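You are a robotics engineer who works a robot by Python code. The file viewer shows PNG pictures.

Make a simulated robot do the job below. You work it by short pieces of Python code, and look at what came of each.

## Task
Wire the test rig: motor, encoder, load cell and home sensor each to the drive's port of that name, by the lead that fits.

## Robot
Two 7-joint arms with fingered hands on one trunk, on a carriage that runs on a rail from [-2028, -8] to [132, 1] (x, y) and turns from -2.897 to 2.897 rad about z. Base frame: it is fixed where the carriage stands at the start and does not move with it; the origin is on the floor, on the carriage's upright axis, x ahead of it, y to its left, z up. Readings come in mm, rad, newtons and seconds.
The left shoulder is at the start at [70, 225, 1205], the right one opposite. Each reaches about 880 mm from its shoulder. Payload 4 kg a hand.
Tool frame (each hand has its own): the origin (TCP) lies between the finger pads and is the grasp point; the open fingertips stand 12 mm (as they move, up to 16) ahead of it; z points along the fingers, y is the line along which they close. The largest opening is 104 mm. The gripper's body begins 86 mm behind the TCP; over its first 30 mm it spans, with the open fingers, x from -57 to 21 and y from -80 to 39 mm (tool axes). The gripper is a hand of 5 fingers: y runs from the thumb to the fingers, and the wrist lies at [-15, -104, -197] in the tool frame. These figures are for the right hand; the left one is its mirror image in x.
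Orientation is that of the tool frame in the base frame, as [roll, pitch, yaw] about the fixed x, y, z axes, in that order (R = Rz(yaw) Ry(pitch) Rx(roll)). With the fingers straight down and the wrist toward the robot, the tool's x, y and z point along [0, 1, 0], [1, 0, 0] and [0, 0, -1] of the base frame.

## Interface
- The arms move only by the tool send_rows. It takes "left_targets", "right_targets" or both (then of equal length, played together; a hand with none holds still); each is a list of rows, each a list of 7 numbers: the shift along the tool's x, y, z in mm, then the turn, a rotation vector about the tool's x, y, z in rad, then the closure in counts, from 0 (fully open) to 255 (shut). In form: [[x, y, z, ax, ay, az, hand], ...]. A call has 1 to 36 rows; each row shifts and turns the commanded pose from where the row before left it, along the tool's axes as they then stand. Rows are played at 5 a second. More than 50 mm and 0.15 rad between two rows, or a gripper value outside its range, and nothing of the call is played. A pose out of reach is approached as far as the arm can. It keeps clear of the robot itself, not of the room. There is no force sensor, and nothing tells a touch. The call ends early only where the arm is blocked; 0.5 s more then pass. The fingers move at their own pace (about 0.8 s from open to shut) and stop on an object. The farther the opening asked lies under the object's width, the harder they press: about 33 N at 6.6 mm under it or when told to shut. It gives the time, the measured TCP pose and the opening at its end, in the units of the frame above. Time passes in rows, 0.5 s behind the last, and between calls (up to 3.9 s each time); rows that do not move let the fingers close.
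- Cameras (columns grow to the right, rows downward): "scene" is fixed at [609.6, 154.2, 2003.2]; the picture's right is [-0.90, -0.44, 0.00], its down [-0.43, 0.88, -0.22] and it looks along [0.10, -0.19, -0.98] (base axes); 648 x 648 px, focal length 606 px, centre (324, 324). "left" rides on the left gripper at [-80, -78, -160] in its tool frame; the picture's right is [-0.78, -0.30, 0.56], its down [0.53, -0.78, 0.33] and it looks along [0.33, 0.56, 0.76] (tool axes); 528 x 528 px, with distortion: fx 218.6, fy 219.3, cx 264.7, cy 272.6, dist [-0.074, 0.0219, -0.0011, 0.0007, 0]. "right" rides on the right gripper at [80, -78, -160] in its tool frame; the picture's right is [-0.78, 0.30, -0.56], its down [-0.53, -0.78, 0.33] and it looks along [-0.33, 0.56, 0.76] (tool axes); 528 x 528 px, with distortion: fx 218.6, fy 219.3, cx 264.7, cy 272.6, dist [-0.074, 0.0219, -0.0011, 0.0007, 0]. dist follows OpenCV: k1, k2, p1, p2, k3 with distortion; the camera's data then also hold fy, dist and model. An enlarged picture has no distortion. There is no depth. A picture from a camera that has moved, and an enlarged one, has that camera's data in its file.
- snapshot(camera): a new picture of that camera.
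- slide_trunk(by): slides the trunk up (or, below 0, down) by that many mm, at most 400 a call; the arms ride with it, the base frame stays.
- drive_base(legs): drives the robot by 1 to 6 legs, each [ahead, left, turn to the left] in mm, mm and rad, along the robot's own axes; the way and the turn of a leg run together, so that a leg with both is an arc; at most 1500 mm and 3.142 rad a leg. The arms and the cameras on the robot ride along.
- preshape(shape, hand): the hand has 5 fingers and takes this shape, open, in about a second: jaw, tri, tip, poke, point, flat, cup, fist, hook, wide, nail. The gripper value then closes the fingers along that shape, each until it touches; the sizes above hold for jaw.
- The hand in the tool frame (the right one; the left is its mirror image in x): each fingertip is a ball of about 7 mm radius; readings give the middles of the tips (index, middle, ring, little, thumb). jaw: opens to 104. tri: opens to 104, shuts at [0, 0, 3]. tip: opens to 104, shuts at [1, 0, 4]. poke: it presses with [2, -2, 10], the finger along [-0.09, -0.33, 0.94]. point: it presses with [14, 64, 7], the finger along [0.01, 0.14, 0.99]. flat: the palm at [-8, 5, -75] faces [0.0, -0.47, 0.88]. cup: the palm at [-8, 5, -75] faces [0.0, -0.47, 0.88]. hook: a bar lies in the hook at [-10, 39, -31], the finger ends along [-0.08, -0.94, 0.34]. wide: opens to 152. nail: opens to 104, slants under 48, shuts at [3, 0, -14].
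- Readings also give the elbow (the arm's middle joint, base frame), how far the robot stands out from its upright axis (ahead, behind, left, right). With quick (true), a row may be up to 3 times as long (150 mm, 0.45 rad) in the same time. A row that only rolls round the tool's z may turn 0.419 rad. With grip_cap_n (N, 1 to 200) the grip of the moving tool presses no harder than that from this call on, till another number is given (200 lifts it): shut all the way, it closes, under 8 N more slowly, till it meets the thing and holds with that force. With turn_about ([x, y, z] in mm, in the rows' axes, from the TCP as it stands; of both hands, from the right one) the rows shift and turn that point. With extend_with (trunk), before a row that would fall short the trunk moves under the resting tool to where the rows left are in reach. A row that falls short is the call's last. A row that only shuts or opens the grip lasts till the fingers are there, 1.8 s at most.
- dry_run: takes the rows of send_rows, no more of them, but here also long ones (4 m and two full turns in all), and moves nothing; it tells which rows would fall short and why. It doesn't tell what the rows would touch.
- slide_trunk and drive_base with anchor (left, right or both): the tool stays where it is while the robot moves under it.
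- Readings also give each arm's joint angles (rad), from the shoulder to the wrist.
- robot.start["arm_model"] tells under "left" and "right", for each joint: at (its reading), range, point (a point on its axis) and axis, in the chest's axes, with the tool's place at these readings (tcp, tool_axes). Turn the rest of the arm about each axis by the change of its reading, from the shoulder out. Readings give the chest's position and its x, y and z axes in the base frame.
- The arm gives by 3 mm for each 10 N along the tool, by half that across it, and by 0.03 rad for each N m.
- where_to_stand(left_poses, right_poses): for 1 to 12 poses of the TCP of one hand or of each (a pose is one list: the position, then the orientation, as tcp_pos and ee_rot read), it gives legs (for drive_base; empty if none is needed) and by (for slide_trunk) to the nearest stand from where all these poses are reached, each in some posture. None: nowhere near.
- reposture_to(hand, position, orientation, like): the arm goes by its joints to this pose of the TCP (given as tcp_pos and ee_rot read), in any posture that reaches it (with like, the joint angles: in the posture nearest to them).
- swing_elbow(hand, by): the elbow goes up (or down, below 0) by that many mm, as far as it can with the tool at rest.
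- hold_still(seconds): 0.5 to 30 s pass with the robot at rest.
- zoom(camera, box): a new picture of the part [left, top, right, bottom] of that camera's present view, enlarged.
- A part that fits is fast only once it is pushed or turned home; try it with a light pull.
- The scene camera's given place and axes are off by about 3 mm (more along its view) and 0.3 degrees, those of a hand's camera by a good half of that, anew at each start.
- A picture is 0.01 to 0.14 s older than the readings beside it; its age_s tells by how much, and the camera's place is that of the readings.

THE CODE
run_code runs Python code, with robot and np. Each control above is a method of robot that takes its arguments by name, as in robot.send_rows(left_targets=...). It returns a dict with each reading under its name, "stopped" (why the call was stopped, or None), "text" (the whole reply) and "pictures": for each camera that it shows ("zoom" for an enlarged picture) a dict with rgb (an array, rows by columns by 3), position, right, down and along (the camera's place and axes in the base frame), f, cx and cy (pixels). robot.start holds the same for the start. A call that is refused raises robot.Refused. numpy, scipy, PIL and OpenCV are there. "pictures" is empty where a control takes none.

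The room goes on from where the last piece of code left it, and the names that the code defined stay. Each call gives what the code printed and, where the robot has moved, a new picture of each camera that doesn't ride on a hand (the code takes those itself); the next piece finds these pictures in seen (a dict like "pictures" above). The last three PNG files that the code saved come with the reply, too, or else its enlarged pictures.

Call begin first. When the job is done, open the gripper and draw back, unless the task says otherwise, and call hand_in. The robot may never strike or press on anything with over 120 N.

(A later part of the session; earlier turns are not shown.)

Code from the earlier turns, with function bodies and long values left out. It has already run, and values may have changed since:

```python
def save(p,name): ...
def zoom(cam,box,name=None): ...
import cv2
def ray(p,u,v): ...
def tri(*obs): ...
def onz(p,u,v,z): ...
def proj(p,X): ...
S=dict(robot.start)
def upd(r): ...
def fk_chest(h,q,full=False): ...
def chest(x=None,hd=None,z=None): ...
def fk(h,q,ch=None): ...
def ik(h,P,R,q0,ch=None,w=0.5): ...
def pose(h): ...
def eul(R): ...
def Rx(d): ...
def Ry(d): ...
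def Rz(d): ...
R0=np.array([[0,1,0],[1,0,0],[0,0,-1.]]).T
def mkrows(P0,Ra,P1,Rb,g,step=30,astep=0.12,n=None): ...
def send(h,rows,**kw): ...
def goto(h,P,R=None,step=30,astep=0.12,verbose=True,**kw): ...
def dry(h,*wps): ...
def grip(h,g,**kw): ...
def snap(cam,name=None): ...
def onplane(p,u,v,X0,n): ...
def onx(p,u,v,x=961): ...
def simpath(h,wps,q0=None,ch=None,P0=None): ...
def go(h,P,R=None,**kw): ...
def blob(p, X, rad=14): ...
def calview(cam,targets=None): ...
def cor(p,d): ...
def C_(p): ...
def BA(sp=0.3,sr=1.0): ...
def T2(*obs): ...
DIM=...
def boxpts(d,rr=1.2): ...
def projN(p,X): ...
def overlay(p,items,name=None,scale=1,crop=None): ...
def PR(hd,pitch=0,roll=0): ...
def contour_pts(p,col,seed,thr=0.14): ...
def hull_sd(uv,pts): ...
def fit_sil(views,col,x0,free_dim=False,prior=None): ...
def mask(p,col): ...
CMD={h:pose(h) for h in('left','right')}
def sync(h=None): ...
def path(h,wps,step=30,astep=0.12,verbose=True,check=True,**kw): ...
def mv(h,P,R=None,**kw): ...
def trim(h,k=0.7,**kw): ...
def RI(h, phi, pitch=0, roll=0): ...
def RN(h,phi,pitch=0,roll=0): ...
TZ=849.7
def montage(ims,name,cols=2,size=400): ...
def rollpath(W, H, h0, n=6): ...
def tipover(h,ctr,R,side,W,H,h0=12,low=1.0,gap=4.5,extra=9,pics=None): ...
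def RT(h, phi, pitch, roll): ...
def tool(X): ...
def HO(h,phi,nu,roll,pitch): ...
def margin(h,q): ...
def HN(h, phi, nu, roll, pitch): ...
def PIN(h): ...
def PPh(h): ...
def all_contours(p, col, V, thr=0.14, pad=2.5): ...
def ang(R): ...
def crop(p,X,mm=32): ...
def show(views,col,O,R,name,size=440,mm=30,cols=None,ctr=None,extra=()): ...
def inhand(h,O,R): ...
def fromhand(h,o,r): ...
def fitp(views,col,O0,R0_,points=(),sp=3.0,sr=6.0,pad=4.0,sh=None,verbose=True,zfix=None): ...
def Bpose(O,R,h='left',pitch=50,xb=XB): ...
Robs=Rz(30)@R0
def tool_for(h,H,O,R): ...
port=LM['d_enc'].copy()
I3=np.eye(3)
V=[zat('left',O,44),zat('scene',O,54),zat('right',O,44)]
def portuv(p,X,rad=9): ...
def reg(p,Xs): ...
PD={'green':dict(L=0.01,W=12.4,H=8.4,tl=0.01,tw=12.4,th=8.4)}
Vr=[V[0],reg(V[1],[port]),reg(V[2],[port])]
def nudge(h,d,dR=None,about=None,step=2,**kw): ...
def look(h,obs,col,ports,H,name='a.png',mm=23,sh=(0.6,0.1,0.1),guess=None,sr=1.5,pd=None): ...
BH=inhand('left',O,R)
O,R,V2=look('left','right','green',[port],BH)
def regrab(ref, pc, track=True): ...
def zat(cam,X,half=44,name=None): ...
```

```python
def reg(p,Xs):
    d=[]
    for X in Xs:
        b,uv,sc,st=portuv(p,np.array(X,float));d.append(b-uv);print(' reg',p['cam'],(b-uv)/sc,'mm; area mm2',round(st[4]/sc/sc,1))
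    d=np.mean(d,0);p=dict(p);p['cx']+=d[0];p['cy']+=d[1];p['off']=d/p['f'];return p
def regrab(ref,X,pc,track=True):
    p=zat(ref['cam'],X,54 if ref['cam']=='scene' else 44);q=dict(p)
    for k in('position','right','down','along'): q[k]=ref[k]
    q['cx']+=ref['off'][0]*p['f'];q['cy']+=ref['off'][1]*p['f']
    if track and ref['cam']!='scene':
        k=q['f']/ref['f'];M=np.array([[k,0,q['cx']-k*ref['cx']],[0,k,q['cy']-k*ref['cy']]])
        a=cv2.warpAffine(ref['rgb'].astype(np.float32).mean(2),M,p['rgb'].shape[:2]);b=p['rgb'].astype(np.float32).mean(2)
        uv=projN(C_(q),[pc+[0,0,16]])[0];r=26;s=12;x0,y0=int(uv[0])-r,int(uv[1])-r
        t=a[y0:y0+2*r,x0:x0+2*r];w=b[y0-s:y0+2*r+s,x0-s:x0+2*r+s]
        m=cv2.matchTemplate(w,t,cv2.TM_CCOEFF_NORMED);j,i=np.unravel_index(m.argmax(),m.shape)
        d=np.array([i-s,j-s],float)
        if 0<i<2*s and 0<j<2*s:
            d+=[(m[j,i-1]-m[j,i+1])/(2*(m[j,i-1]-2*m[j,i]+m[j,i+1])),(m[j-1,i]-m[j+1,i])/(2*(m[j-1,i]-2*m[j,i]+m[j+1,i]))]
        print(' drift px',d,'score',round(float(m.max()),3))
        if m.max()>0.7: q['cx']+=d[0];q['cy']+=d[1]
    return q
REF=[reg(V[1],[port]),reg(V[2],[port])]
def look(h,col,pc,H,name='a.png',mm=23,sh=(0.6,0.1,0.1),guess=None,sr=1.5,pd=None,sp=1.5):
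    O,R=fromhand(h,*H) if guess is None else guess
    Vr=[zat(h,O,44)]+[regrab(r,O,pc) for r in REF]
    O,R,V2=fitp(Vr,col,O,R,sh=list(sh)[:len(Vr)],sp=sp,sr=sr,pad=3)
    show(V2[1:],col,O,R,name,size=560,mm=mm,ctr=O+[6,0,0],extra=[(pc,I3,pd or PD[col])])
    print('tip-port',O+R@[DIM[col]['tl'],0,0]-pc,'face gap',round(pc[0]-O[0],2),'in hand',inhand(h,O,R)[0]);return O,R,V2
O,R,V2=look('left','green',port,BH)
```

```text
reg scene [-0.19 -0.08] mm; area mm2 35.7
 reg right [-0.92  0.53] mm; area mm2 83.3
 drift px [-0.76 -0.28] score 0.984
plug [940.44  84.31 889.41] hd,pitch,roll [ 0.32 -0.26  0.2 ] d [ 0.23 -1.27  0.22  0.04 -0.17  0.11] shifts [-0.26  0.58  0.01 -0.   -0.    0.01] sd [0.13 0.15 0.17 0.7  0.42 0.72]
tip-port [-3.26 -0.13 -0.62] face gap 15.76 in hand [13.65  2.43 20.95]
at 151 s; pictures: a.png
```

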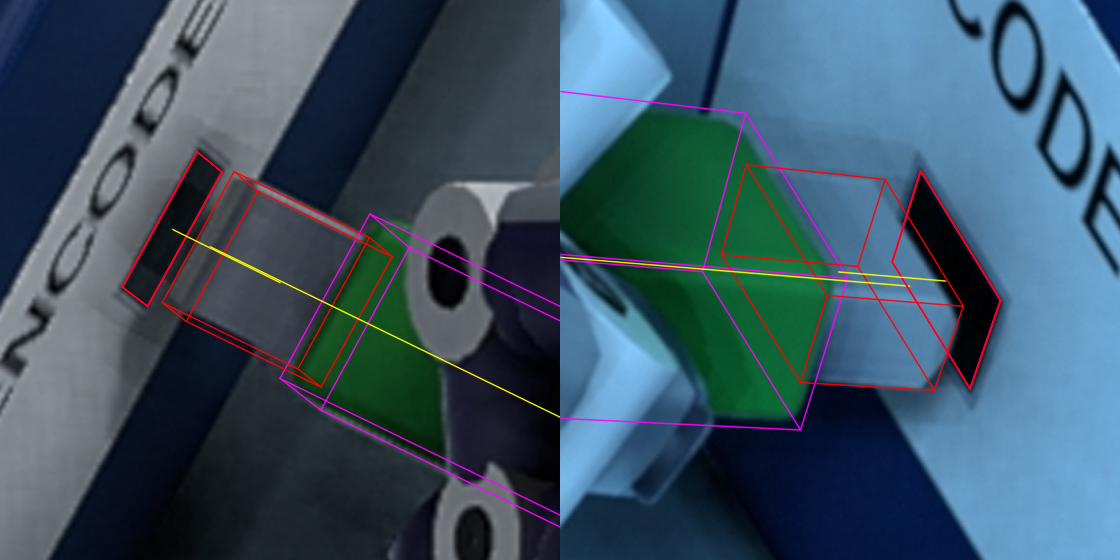

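```python
BH=inhand('left',O,R)
nudge('left',[1.5,0.3,0.6],step=1,verbose=False)
nudge('left',[5.5,0,0],step=1)
O,R,V2=look('left','green',port,BH);print(S['left_fingertips'])
```

```text
left at [922.2  87.3 893.9] err [-1.58  0.05 -0.39] rot [ 0.02 -0.25 -0.04] w 9.8 elb [ 515.  311. 1164.] j6 0.335
 drift px [ 2.29 -0.94] score 0.978
plug [946.83  84.92 890.15] hd,pitch,roll [ 1.31 -0.5   0.13] d [-0.1   1.02 -0.98 -0.11  0.3   1.  ] shifts [-0.26 -0.65 -0.04  0.01 -0.02  0.02] sd [0.13 0.14 0.17 0.7  0.43 0.72]
tip-port [3.13 0.7  0.07] face gap 9.36 in hand [12.84  1.38 21.45]
[[-1.0, 13.7, 4.3], [8.6, -2.1, -58.0], [24.9, -3.5, -66.5], [36.6, -6.8, -70.3], [0.3, -10.3, 2.0]]
at 153 s; pictures: scene, a.png
```

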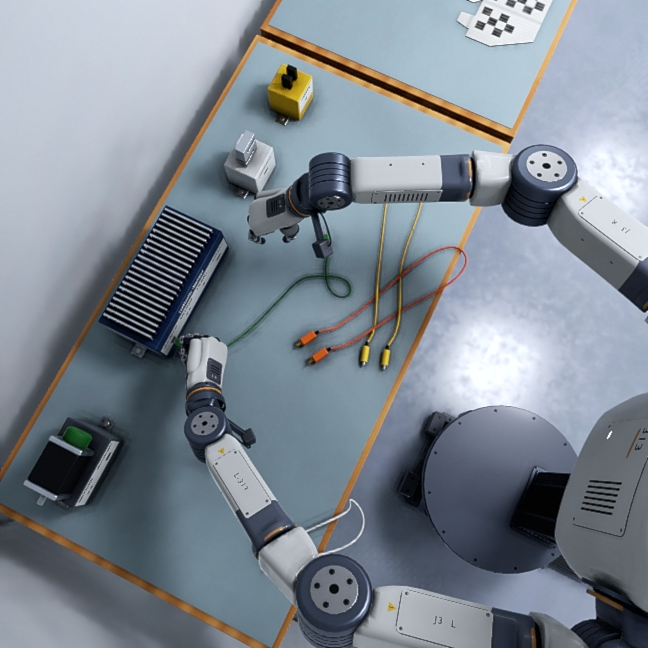

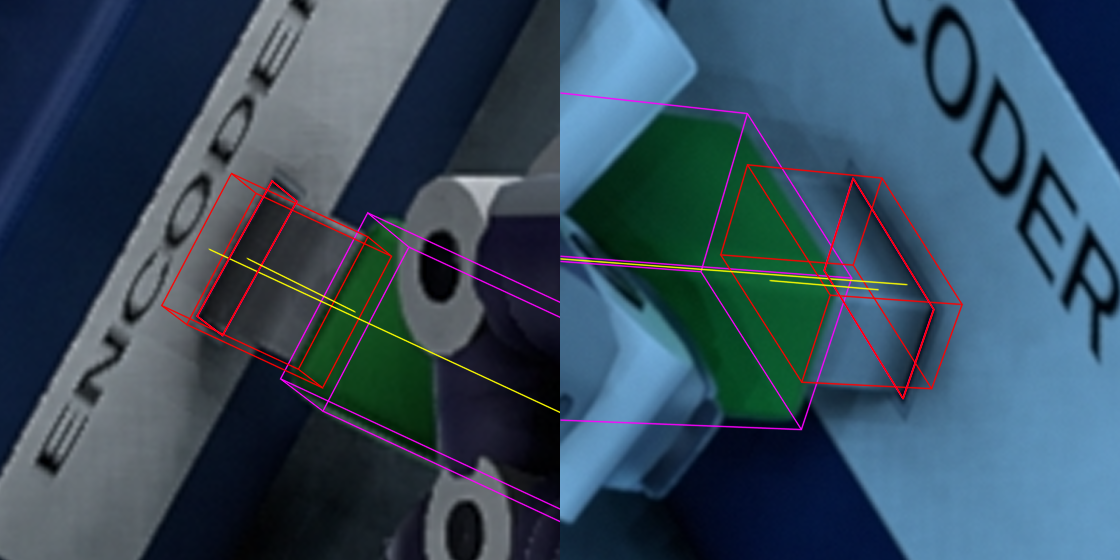

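```python
nudge('left',[5,-0.2,0],step=1)
O,R,V2=look('left','green',port,BH,name='b.png')
nudge('left',[4.5,0,0],step=1)
O,R,V2=look('left','green',port,BH);print(S['left_fingertips'])
```

```text
left at [926.8  87.4 894. ] err [-1.98  0.35 -0.29] rot [ 0.01 -0.13 -0.04] w 10.3 elb [ 517.  309. 1159.] j6 0.354
 drift px [ 2.39 -0.64] score 0.965
plug [950.02  84.91 889.96] hd,pitch,roll [ 1.23 -0.82  0.17] d [-1.51  0.9  -1.22 -0.07  0.51  0.92] shifts [ 0.77 -0.4  -0.01 -0.02 -0.01 -0.02] sd [0.13 0.15 0.17 0.67 0.46 0.77]
tip-port [ 6.32  0.67 -0.18] face gap 6.17 in hand [11.76  1.53 20.53]
left at [928.4  86.4 895.7] err [-4.88 -0.65  1.41] rot [ 0.12 -0.13 -0.19] w 10.6 elb [ 517.  301. 1158.] j6 0.37
 drift px [5.08 3.89] score 0.981
plug [951.03  84.67 890.15] hd,pitch,roll [ 1.57 -0.31 -0.55] d [-2.1   1.72 -2.73 -0.9  -0.01  1.41] shifts [ 0.05 -0.43 -0.02  0.   -0.02  0.01] sd [0.13 0.14 0.17 0.71 0.46 0.73]
tip-port [7.32 0.5  0.11] face gap 5.17 in hand [10.22  0.67 21.  ]
[[-1.0, 13.7, 4.3], [8.6, -2.1, -58.0], [24.9, -3.5, -66.5], [36.6, -6.8, -70.3], [-1.3, -10.8, 2.1]]
at 156 s; pictures: scene, b.png, a.png
```

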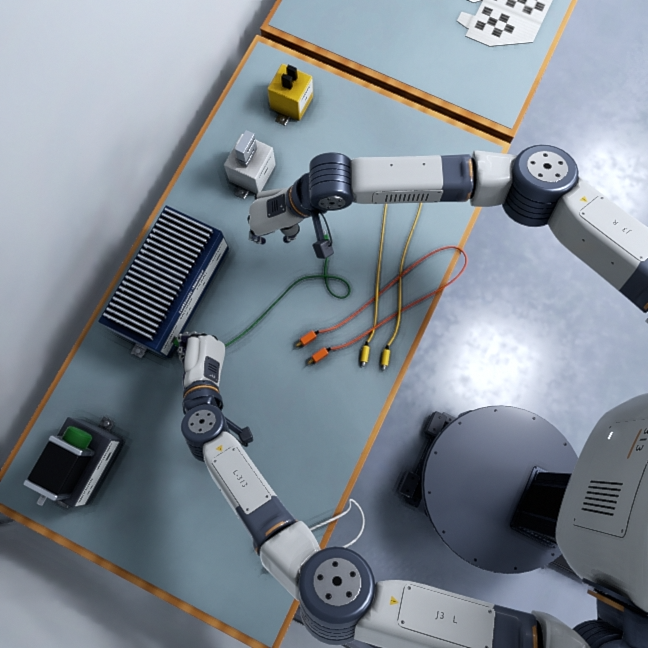

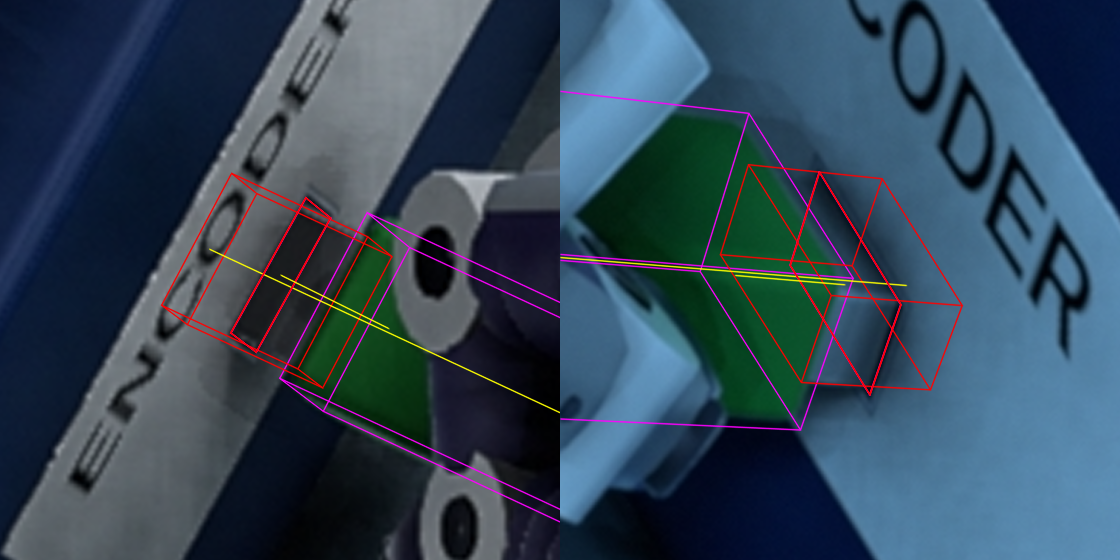

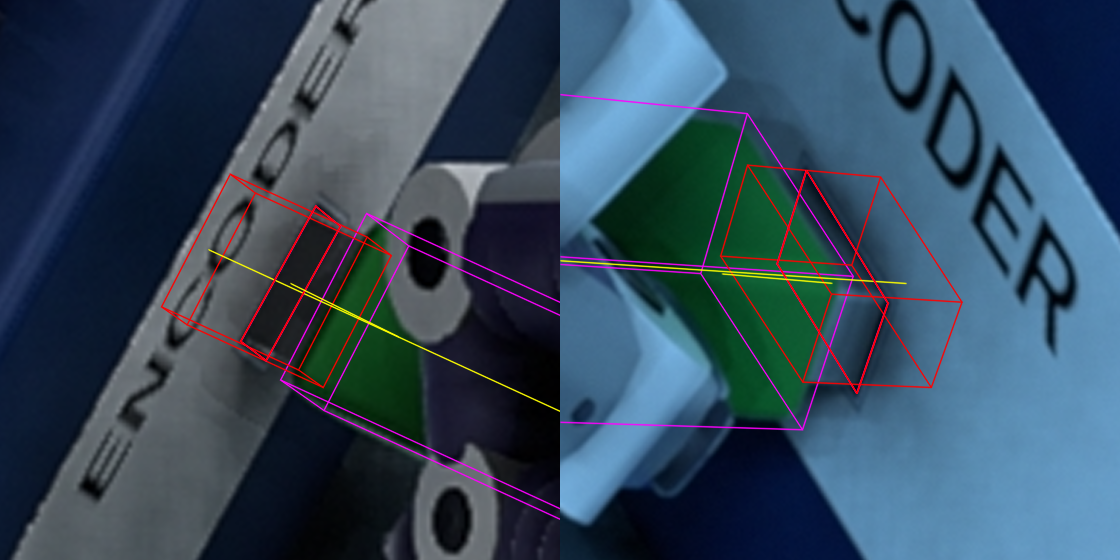

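```python
nudge('left',[0,0.3,-1.3],step=1)
nudge('left',[3,0,-0.7],step=1)
O,R,V2=look('left','green',port,BH,guess=(O+[1,0,0],R),sp=3);print(S['left_fingertips'])
```

```text
left at [928.8  86.8 893.7] err [-4.48 -0.55  0.71] rot [ 0.12 -0.13 -0.19] w 10.6 elb [ 517.  301. 1158.] j6 0.372
left at [928.7  86.1 893.4] err [-7.58 -1.25  1.11] rot [-0.03 -0.02 -0.08] w 10.8 elb [ 518.  298. 1155.] j6 0.384
 drift px [6.73 7.05] score 0.956
plug [952.19  84.63 889.73] hd,pitch,roll [ 2.28  0.25 -1.43] d [ 0.17 -0.03 -0.42 -0.88 -0.58  0.7 ] shifts [-0.27 -0.36  0.    0.03  0.02  0.  ] sd [0.13 0.15 0.18 0.69 0.46 0.76]
tip-port [ 8.48  0.62 -0.19] face gap 4.01 in hand [12.26  0.49 20.42]
[[-1.0, 13.7, 4.3], [8.6, -2.1, -58.0], [24.9, -3.5, -66.5], [36.6, -6.8, -70.3], [-1.8, -9.7, 1.6]]
at 157 s; pictures: scene, a.png
```

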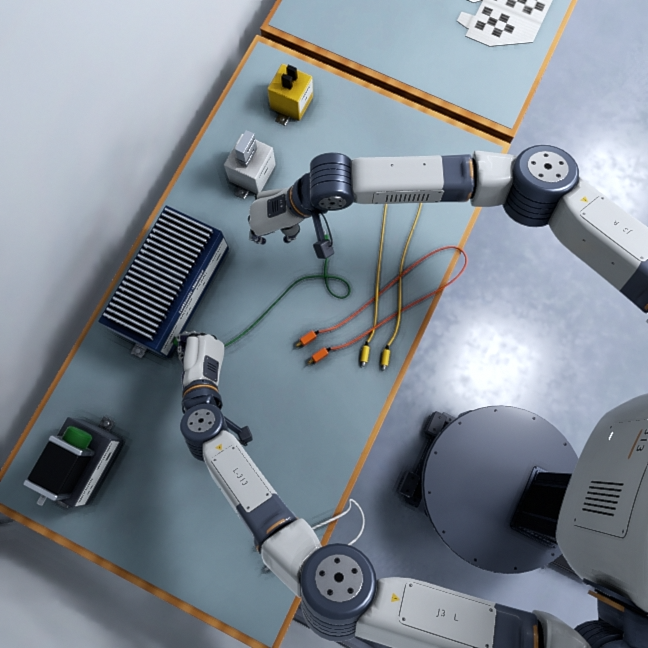

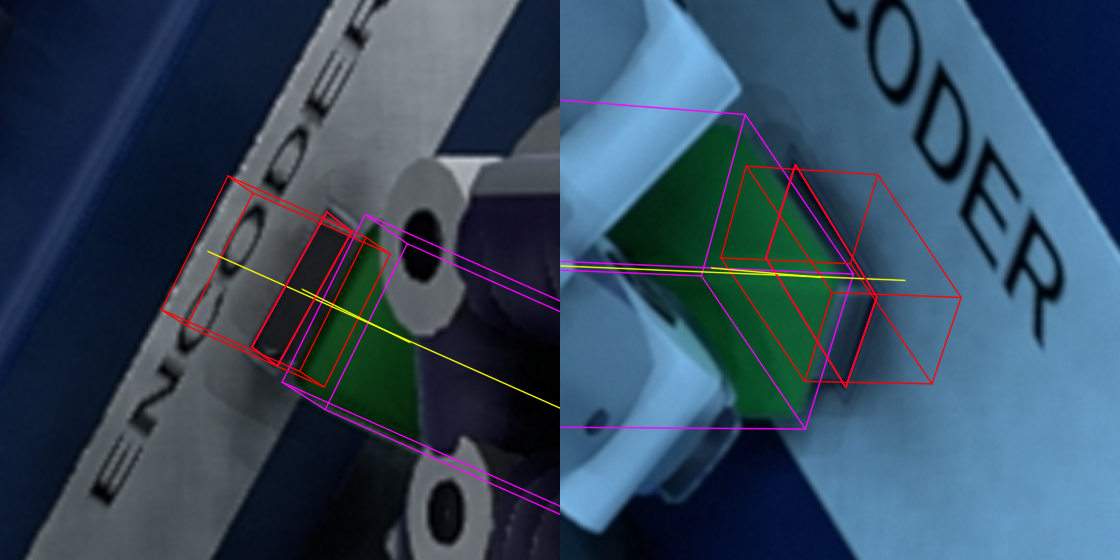

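```python
nudge('left',[0,1.2,-0.3],step=1)
nudge('left',[3,0.3,-0.6],step=1)
O,R,V2=look('left','green',port,BH,guess=(O+[1,0,0],R),sp=3);print(S['left_fingertips'],S['robot x, y, heading'],S['chest position'])
```

```text
left at [928.8  86.2 893.2] err [-7.48 -2.35  1.21] rot [-0.03 -0.02 -0.08] w 10.9 elb [ 518.  298. 1155.] j6 0.384
left at [934.1  88.  891.6] err [-5.18 -0.85  0.21] rot [-0.14  0.04 -0.04] w 11.4 elb [ 516.  295. 1156.] j6 0.407
 drift px [6.31 6.93] score 0.844
plug [956.47  84.88 889.82] hd,pitch,roll [ 1.94  0.87 -1.19] d [ 3.27  0.24  0.09  0.24 -0.61 -0.35] shifts [-0.66 -0.54 -0.02  0.02  0.    0.01] sd [0.13 0.15 0.18 0.76 0.44 0.72]
tip-port [12.76  0.79  0.04] face gap -0.27 in hand [12.98  2.28 18.43]
[[-1.0, 13.7, 4.3], [8.6, -2.1, -58.0], [24.9, -3.5, -66.5], [36.6, -6.8, -70.3], [-1.3, -9.0, 2.4]] [119.0, 0.1, 0.001] [116.4, 0.9, 1204.9]
at 159 s; pictures: scene, a.png
```

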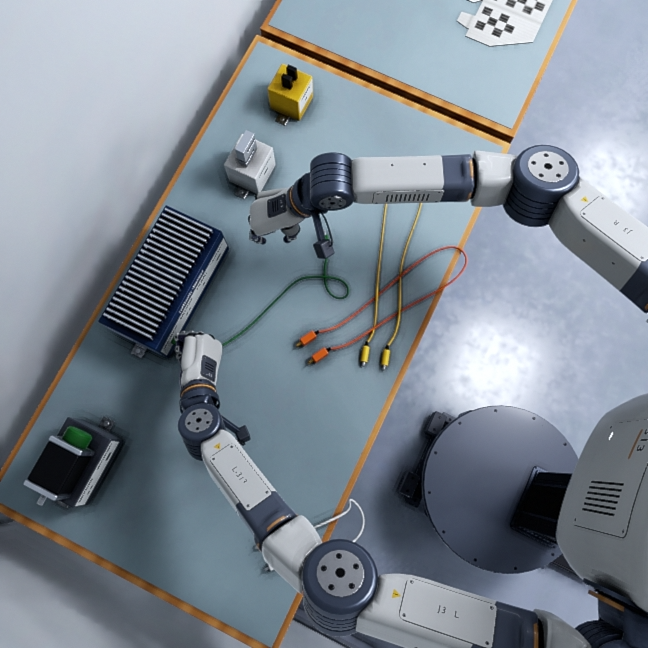

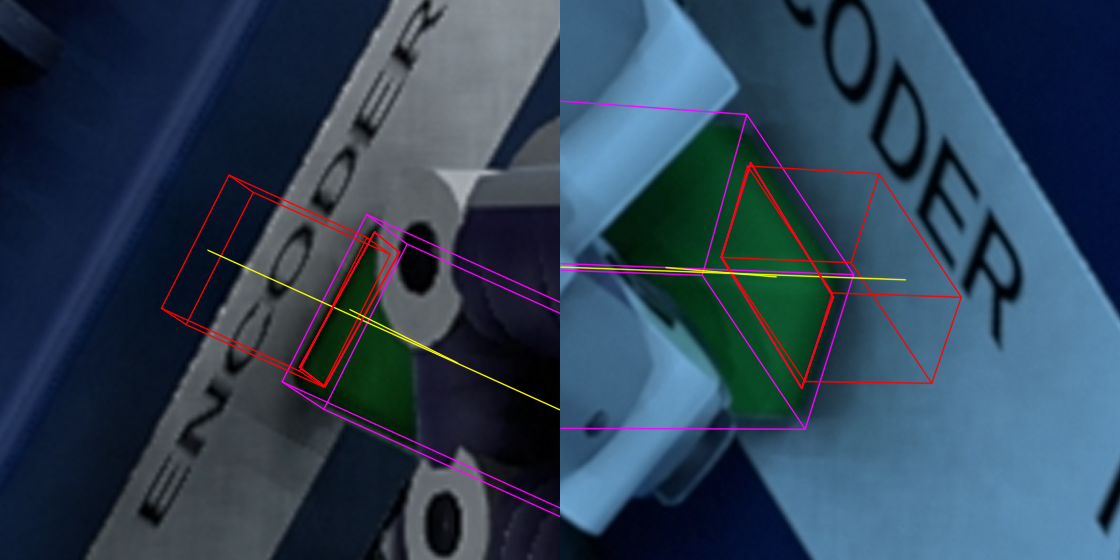

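```python
nudge('left',[-4,0,0.8],step=1)
nudge('left',[-2.5,0,0.3],step=1)
O,R,V2=look('left','green',port,BH,guess=(O,R),sp=3);print(S['left_fingertips'],S['chest position'])
```

```text
left at [933.   86.7 891.7] err [-2.28 -2.15 -0.49] rot [-0.06 -0.13  0.05] w 11.4 elb [ 519.  299. 1156.] j6 0.389
left at [932.5  87.  891.4] err [-0.28 -1.85 -1.09] rot [-0.06 -0.25  0.16] w 11.4 elb [ 522.  299. 1157.] j6 0.377
 drift px [ 1.11 -2.72] score 0.867
plug [956.65  84.91 889.63] hd,pitch,roll [ 2.06  1.77 -0.73] d [ 0.18  0.03 -0.18  0.46 -0.9   0.11] shifts [-0.26 -0.35 -0.    0.03  0.02  0.01] sd [0.13 0.14 0.17 0.75 0.46 0.72]
tip-port [12.94  0.84  0.05] face gap -0.45 in hand [14.05  1.28 19.79]
[[-1.7, 15.7, 3.9], [8.6, -2.1, -58.0], [24.9, -3.5, -66.5], [36.6, -6.8, -70.3], [0.1, -8.1, 2.0]] [118.7, -0.3, 1205.3]
at 161 s; pictures: scene, a.png
```

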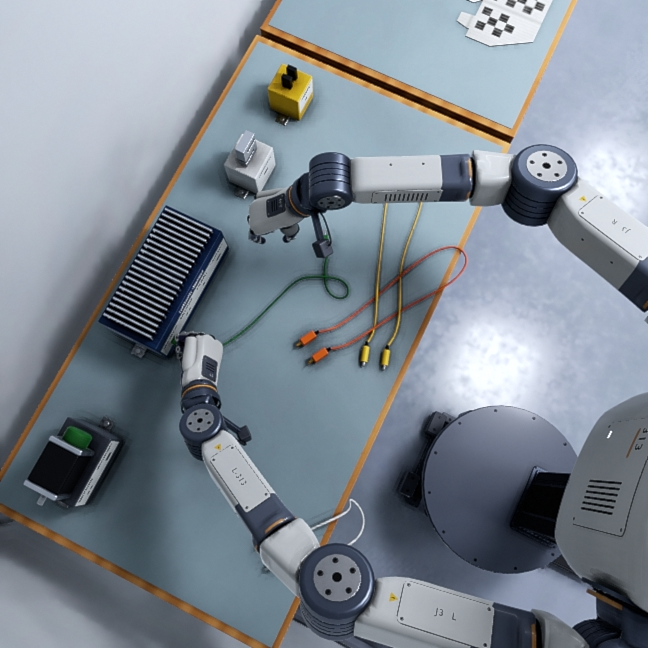

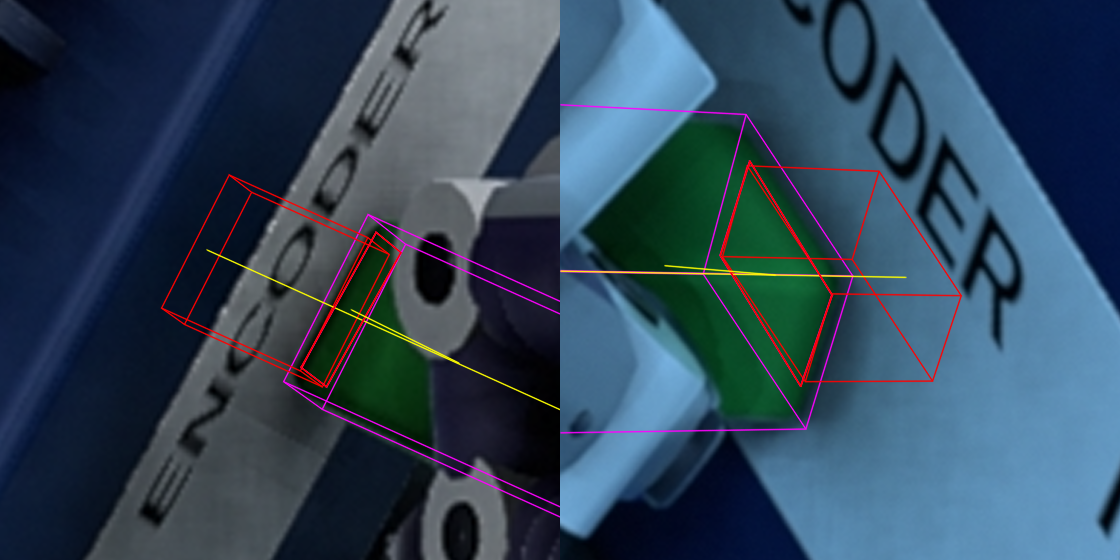

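```python
nudge('left',[-1.6,-0.6,0.6],step=1)
O,R,V2=look('left','green',port,BH,guess=(O,R),sp=3,name='b.png')
nudge('left',[1.6,0,0],step=1)
grip('left',180)
P,T=CMD['left']
path('left',[(P-T[:,2]*20+[0,0,6],T,5),(P-T[:,2]*70+[0,0,30],T,15)])
O,R,V2=look('left','green',port,BH,guess=(O,PR(0)),sp=3,mm=34)
```

```text
left at [932.3  87.8 892.5] err [ 1.12 -0.45 -0.59] rot [ 0.01 -0.13  0.37] w 11.3 elb [ 519.  300. 1159.] j6 0.37
 drift px [ 0.07 -4.84] score 0.88
plug [956.54  85.06 889.63] hd,pitch,roll [ 1.5   2.26 -0.12] d [-0.11  0.15 -0.    0.59 -0.48 -0.56] shifts [-0.06 -0.11 -0.01  0.    0.    0.01] sd [0.13 0.15 0.17 0.79 0.48 0.73]
tip-port [12.83  0.87  0.15] face gap -0.35 in hand [13.29  1.96 20.57]
left at [932.4  87.9 892.6] err [-0.38 -0.35 -0.49] rot [ 0.01 -0.13  0.14] w 11.4 elb [ 517.  299. 1157.] j6 0.375
left width 31.4 [[0.1, 23.0, 3.8], [9.1, -3.8, -47.7], [25.7, -7.5, -56.0], [36.1, -7.7, -62.1], [0.5, -24.1, 2.9]]
left at [879.   91.3 966.3] err [-0.2  -0.69 -1.68] rot [ 0.01 -0.13  0.14] w 31.8 elb [ 498.  363. 1242.] j6 0.161
 drift px [ 2.09 -2.12] score 0.911
plug [956.03  84.74 889.67] hd,pitch,roll [-1.19  1.28  3.17] d [-0.52 -0.32  0.04  3.15 -1.32 -1.16] shifts [ 1.33  1.09  0.01 -0.07 -0.01 -0.01] sd [0.13 0.15 0.18 0.71 0.38 0.36]
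tip-port [12.32 -0.03 -0.01] face gap 0.17 in hand [ -9.54   0.86 108.42]
at 166 s; pictures: scene, b.png, a.png
```

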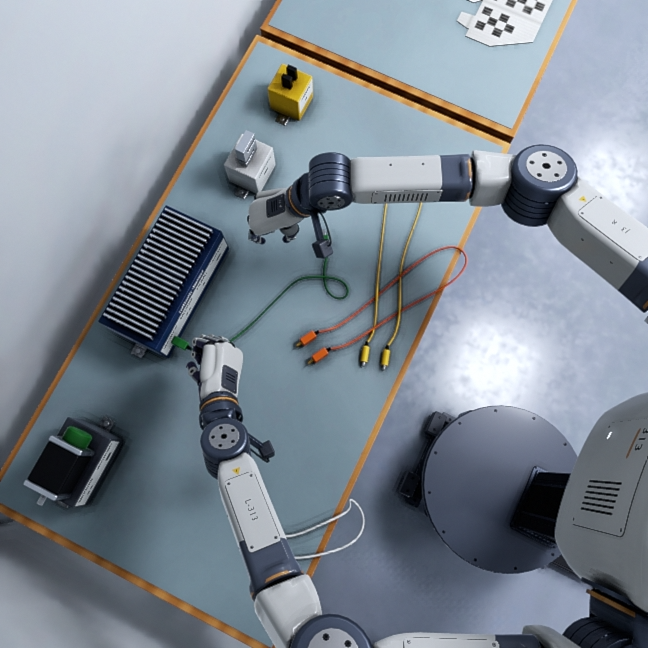

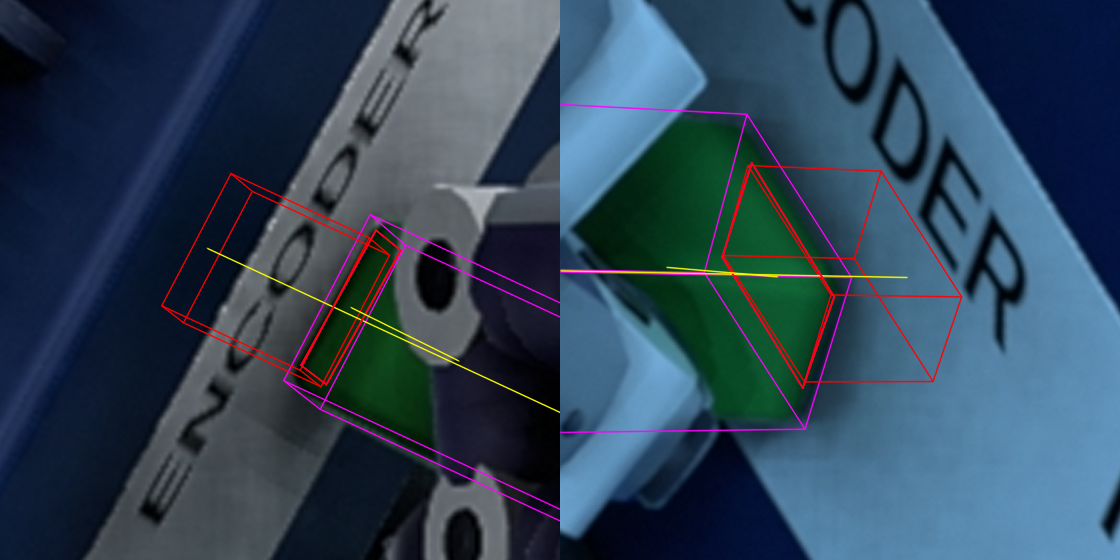

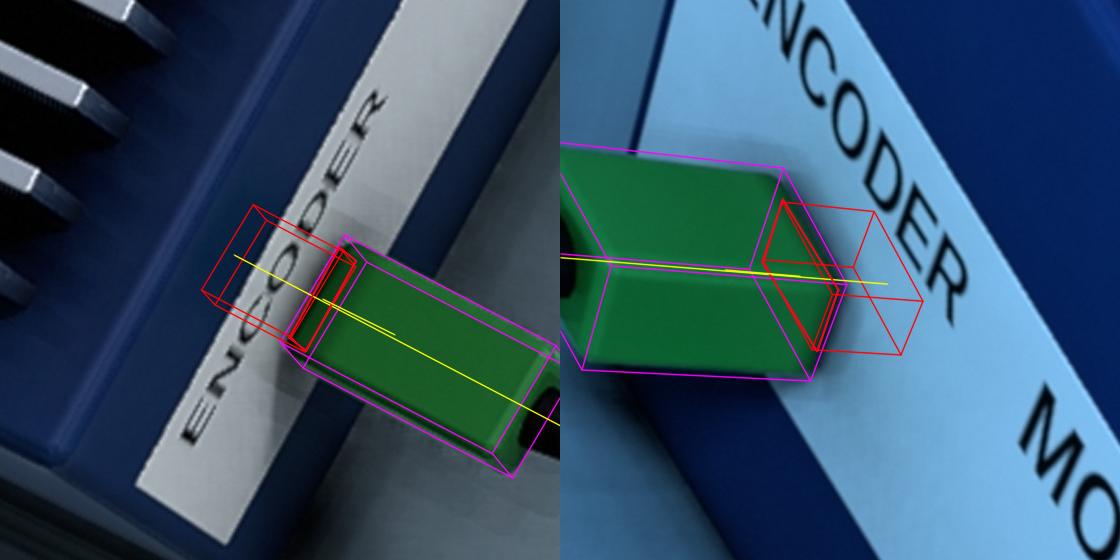

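```python
PARKL=(np.array([650,110,1040.]),HN('left',-20,0,0,45))
path('left',[PARKL],step=30)
path('right',[([850,-200,990],Robs),([770,-320,960],R0)])
V=[zat('right',[800,-200,857],44),zat('scene',[800,-200,857],54)]
montage([v['rgb'] for v in V],'a.png',2,528)
```

```text
left at [ 650.   110.3 1038.6] err [ 0.   0.3 -1.4] rot [ 0.01 -0.41  0.15] w 31.8 elb [ 385.  460. 1353.] j6 0.187
right at [ 769.8 -320.2  959.9] err [-0.2 -0.2 -0.1] rot [-0.06 -0.26  0.07] w 30.9 elb [ 384. -497. 1158.] j6 -1.045
at 170 s; pictures: scene, a.png
```

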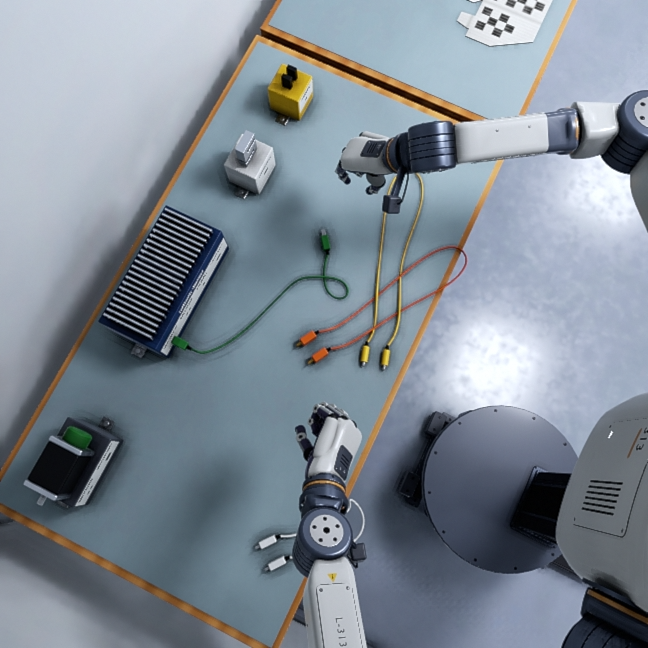

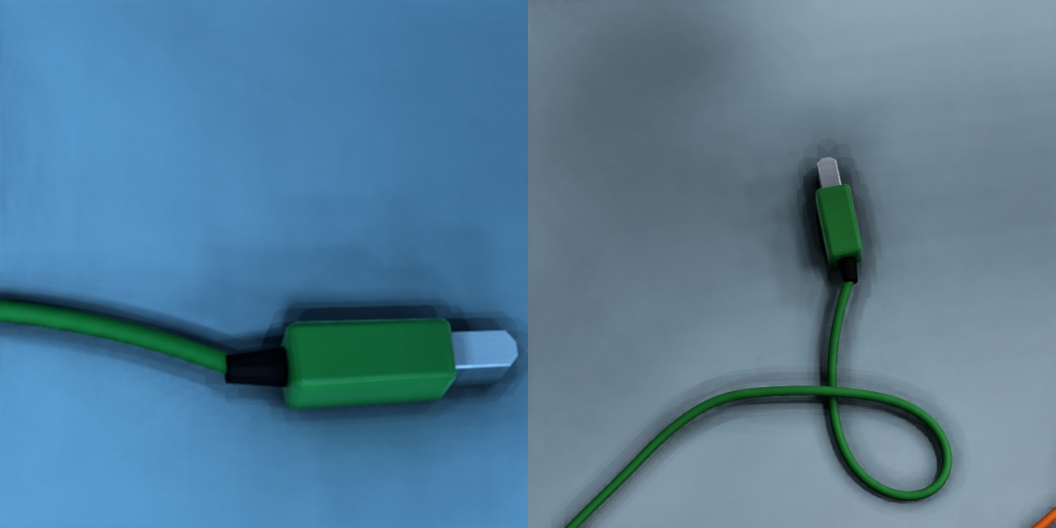

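```python
def base(heading=None,x=None,anchor='both'):
    x0,y0,h0=S['robot x, y, heading'];legs=[]
    if x is not None: legs.append([(x-x0)*np.cos(h0),-(x-x0)*np.sin(h0),0])
    if heading is not None: legs.append([0,0,float(np.radians(heading)-h0)])
    r=upd(robot.drive_base(legs=[[float(v) for v in l] for l in legs],**({'anchor':anchor} if anchor else {})));sync()
    print('base',S['robot x, y, heading'],'chest',S['chest position'],'elbows',S['left_elbow'],S['right_elbow'],'tcp',S['left_tcp_pos'],S['right_tcp_pos']);return r
def trunk(z,anchor='both'):
    r=upd(robot.slide_trunk(by=float(z-S['chest position'][2]),**({'anchor':anchor} if anchor else {})));sync()
    print('chest',S['chest position'],'elbows',S['left_elbow'],S['right_elbow']);return r
def ontable(V,col,uvf,uvb,view=1,roll=90):
    zc=TZ+(DIM[col]['W'] if roll else DIM[col]['H'])/2
    a=onz(C_(V[view]),*uvf,zc);b=onz(C_(V[view]),*uvb,zc);hd=np.degrees(np.arctan2(*(a-b)[1::-1]))
    O=b+(a-b)/np.linalg.norm(a-b)*(DIM[col]['L']+10)
    return fitp(V,col,O,PR(hd,0,-roll),sr=[0.3,4 if roll else 0.3,0.3 if roll else 4],zfix=zc)
k=648/528
O,R,V2=ontable(V,'green',((826-528)*k,157*k),((851-528)*k,283*k))
show(V2,'green',O,R,'a.png')
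base(15);trunk(1160)
ph=ang(R)[0];pk=O+R@[-16,0,0]
print(simpath('right',[(pk+[0,0,60],HN('right',ph,0,0,40)),(pk,HN('right',ph,0,0,40)),([800,-230,880],HN('right',0,0,0,40)),([815,-240,860],HN('right',65,0,0,40))]))
```

```text
plug [ 798.89 -234.33  857.26] hd,pitch,roll [-52.88  -0.02 -90.01] d [ 1.56 -0.86  0.06 -0.01 -0.37  0.02] shifts [ 1.11 -0.56  0.44  0.59] sd [0.56 0.54 0.2  0.28 0.36 0.29]
base [119.4, 1.7, 0.259] chest [118.5, 1.0, 1208.2] elbows [360.1, 450.2, 1343.9] [395.2, -505.7, 1189.4] tcp [649.9, 111.4, 1038.4] [769.6, -317.8, 960.1]
chest [119.8, 0.7, 1159.7] elbows [342.5, 437.3, 1332.9] [390.6, -504.0, 1147.5]
{'err': np.float64(1.3), 'elb_ymax': -321, 'elb_zmin': 1064, 'wr_ymax': -193, 'elb': array([ 548.38, -321.32, 1063.94]), 'q': array([ 1.16,  0.65, -0.61,  0.35,  1.6 , -1.96, -2.98])}
at 174 s; pictures: scene, a.png
```

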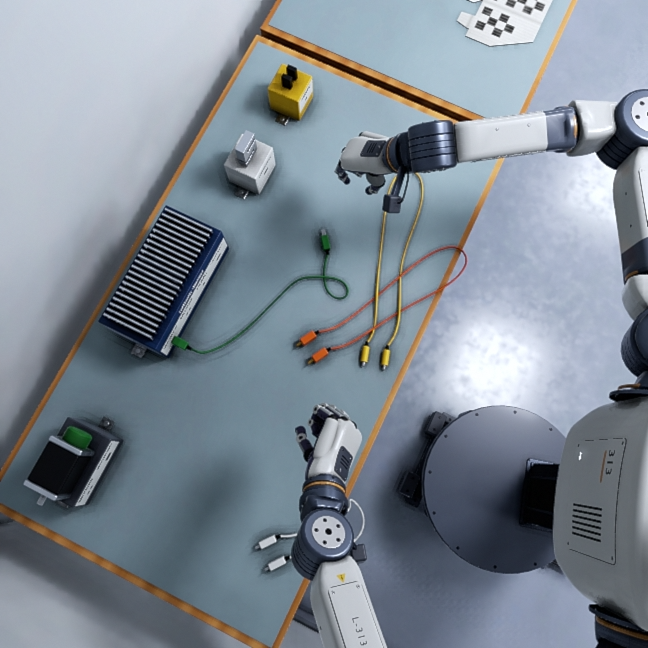

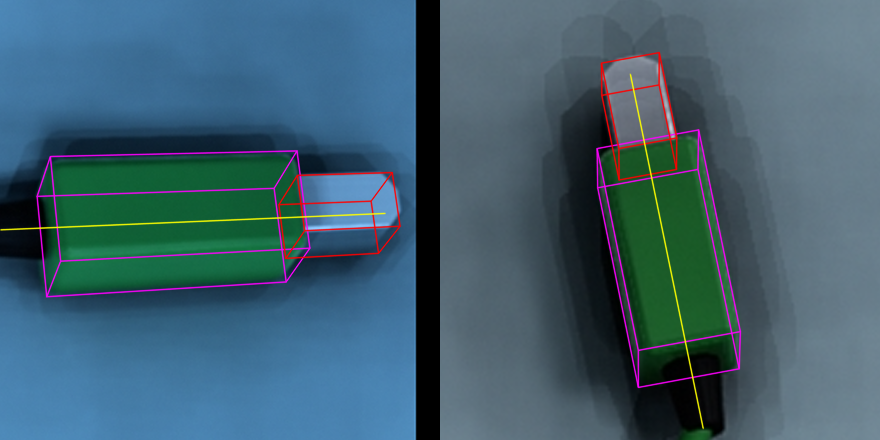

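```python
def pick(h,O,R,T,col,xa=-7.5,dz=1.2,via=(),lift=40):
    tgt=O+R@[xa,0,0];tgt[2]=O[2]+dz
    P=tgt-T@PPh(h)
    path(h,list(via)+[(P+[0,0,50],T),(P+[0,0,22],T,8)]);trim(h,verbose=False)
    path(h,[(P+[0,0,5],T,4),(P,T,2)])
    return P
def close(h,O,R,lift=40):
    grip(h,212);grip(h,255)
    H=inhand(h,O,R);ft=np.array(S[h+'_fingertips']);H[0][1]=(ft[0,1]+ft[4,1])/2
    nudge(h,[0,0,lift],step=6);return H
Ta=HN('right',ph,0,0,-20)
print(simpath('right',[(O+[0,0,60],Ta),(O,Ta)]))
P=pick('right',O,R,Ta,'green')
V=[zat('right',O,44),zat('scene',O,54)];show(V,'green',O,R,'a.png',mm=36)
```

```text
{'err': np.float64(0.0), 'elb_ymax': -452, 'elb_zmin': 1084, 'wr_ymax': -349, 'elb': array([ 460.4 , -451.8 , 1084.12]), 'q': array([ 1.03,  1.13, -1.15,  1.25,  1.96, -0.94, -0.41])}
right at [ 796.5 -230.3  883.6] err [ 0.88 -0.3   0.38] rot [ 0.04  0.14 -0.24] w 30.9 elb [ 459. -456. 1096.] j6 -0.962
right at [ 795.3 -229.7  863.3] err [-0.32  0.3   2.08] rot [-0.04  0.14  0.24] w 31.1 elb [ 459. -454. 1087.] j6 -0.939
at 180 s; pictures: scene, a.png
```

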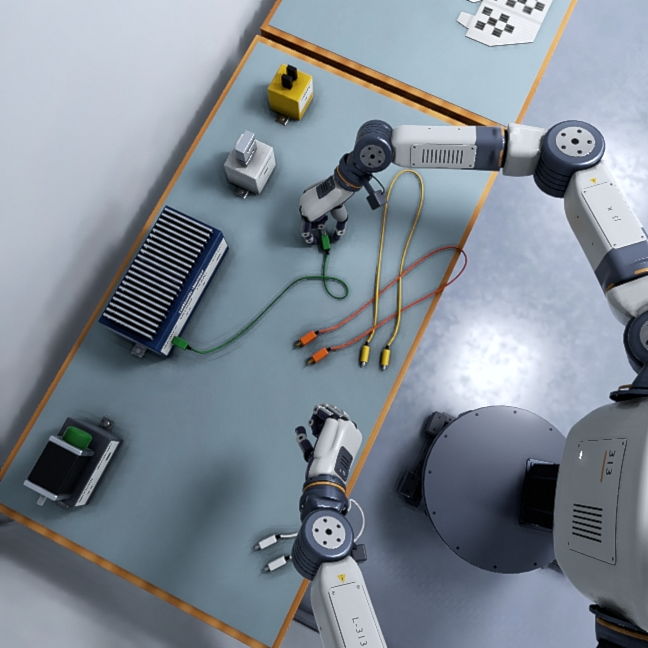

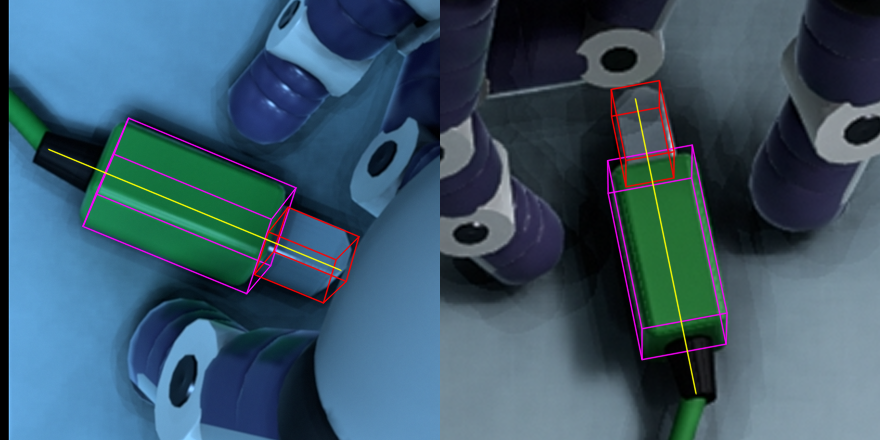

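```python
nudge('right',[0,0,0.6]);upd(robot.hold_still(seconds=0.6));print(S['right_tcp_pos'])
AH=close('right',O,R)
O,R=fromhand('right',*AH)
V=[zat('right',O,44),zat('scene',O,54)]
O,R,V2=fitp(V,'green',O,R,sh=[0.4,0.8],sp=1.2,sr=3);show(V2,'green',O,R,'a.png',mm=32);AH=inhand('right',O,R)
```

```text
right at [ 795.1 -229.5  863.5] err [-0.52  0.5   1.68] rot [0.11 0.04 0.29] w 30.5 elb [ 459. -454. 1087.] j6 -0.939
[795.1, -229.5, 863.5]
right width 18.5 [[1.0, 10.4, 1.8], [-8.2, -4.0, -48.4], [-25.4, -6.8, -57.0], [-36.5, -8.1, -63.1], [1.1, -13.1, 2.2]]
right width 13.2 [[0.8, 10.2, 3.3], [-8.4, -3.8, -55.7], [-24.7, -6.5, -63.8], [-36.6, -7.0, -69.0], [0.1, -12.9, 1.9]]
right at [ 796.3 -230.4  902.5] err [ 0.68 -0.4   0.68] rot [0.2  0.11 0.29] w 0.1 elb [ 460. -459. 1102.] j6 -0.993
plug [ 795.95 -232.57  894.33] hd,pitch,roll [-57.55   2.09 -95.31] d [-2.01  2.22 -4.63 -5.38  4.77 -1.9 ] shifts [-0.54  0.94 -3.67  1.64] sd [0.45 0.47 1.02 0.86 0.95 2.52]
at 184 s; pictures: scene, a.png
```

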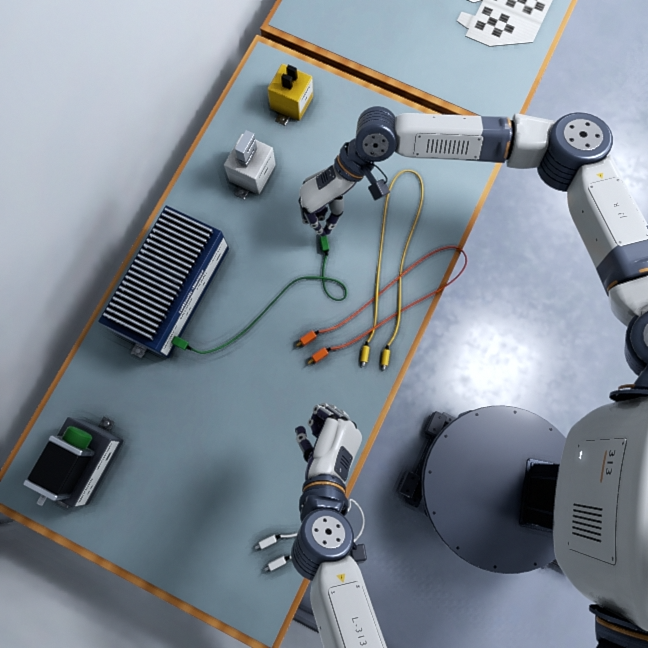

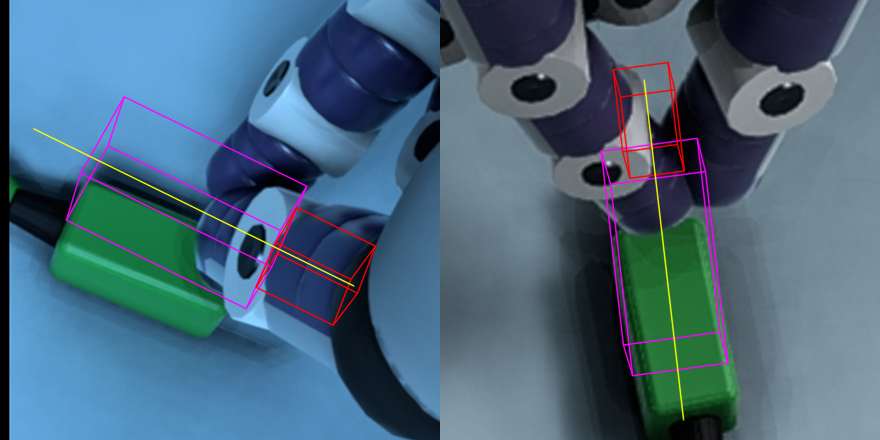

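```python
grip('right',175)
nudge('right',[10,-14,8],step=10)
V=[zat('right',[798,-225,857],44),zat('scene',[798,-225,857],54)]
O,R,V2=fitp(V,'green',[800,-228,857.2],PR(-53,0,-90),sr=[0.3,5,0.3],zfix=857.2,sp=5,pad=6)
show(V2,'green',O,R,'a.png',mm=32)
```

```text
right width 32.1 [[0.3, 22.5, 3.2], [-9.3, -3.8, -47.0], [-24.7, -6.5, -55.1], [-36.0, -8.5, -61.8], [-1.2, -25.2, 3.7]]
right at [ 805.6 -245.   909.4] err [-0.02 -1.   -0.42] rot [0.25 0.23 0.26] w 32.3 elb [ 463. -455. 1104.] j6 -1.044
plug [ 798.23 -231.19  857.28] hd,pitch,roll [-53.32  -0.06 -90.01] d [-1.77 -3.19  0.08 -0.01  0.32  0.06] shifts [-0.59 -0.34 -0.5  -0.75] sd [0.57 0.58 0.2  0.28 0.37 0.29]
at 186 s; pictures: scene, a.png
```

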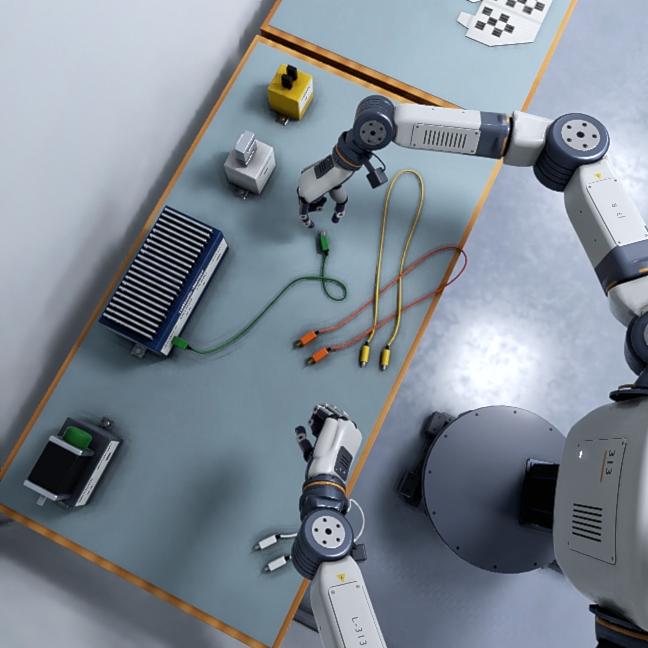

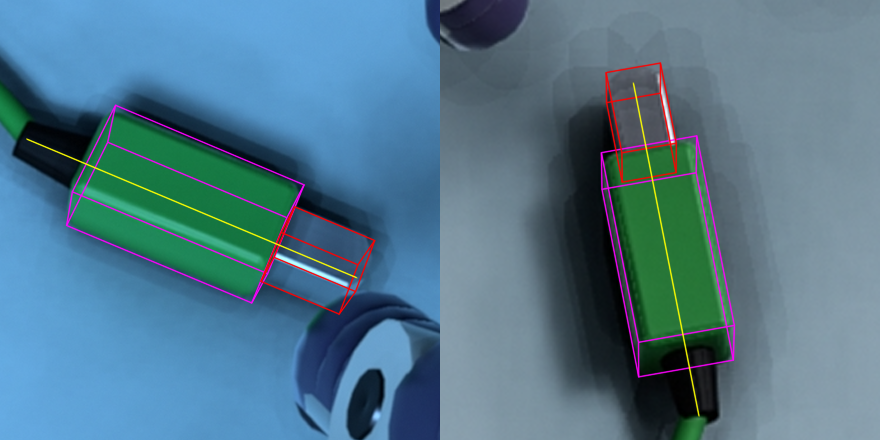

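```python
def balls(h):
    P,T=pose(h);ft=np.array(S[h+'_fingertips']);return P+ft[[0,4]]@T.T
def descend(h,P,T,zb):
    # lower until the ball centres (mean) read zb above the table
    path(h,[(P+[0,0,8],T,4),(P+[0,0,3],T,1.5)],verbose=False)
    for i in range(6):
        b=balls(h)[:,2]-TZ;print('  ball heights',b,'err',pose(h)[0]-CMD[h][0])
        e=b.mean()-zb
        if e<0.45: break
        nudge(h,[0,0,-min(e*0.8,1.3)],step=0.7,verbose=False)
def pick(h,O,R,T,xa=-8,zb=8.5,via=()):
    tgt=O+R@[xa,0,0];tgt[2]=TZ+zb
    P=tgt-T@PPh(h)
    path(h,list(via)+[(P+[0,0,45],T),(P+[0,0,22],T,8)]);trim(h,verbose=False)
    descend(h,P,T,zb)
    print('ball mid in plug frame',R.T@(balls(h).mean(0)-O))
    return P
ph=ang(R)[0];Ta=HN('right',ph,0,0,-20)
grip('right',188)
P=pick('right',O,R,Ta)
V=[zat('right',O,44),zat('scene',O,54)];show(V,'green',O,R,'a.png',mm=32)
```

```text
right width 24.0 [[1.9, 14.1, 2.1], [-8.9, -3.7, -47.9], [-25.3, -7.3, -56.5], [-36.0, -8.0, -62.9], [-0.6, -14.5, 2.1]]
right at [ 794.9 -226.6  882.8] err [ 0.22 -0.17 -0.16] rot [0.04 0.14 0.2 ] w 26.8 elb [ 457. -453. 1097.] j6 -0.953
  ball heights [11.5  12.33] err [-0.18  0.23  1.04]
  ball heights [8.64 9.39] err [ 1.12  0.53 -0.56]
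  ball heights [8.54 9.29] err [ 1.12  0.43 -0.25]
ball mid in plug frame [-7.27 -1.33  1.1 ]
at 191 s; pictures: scene, a.png
```

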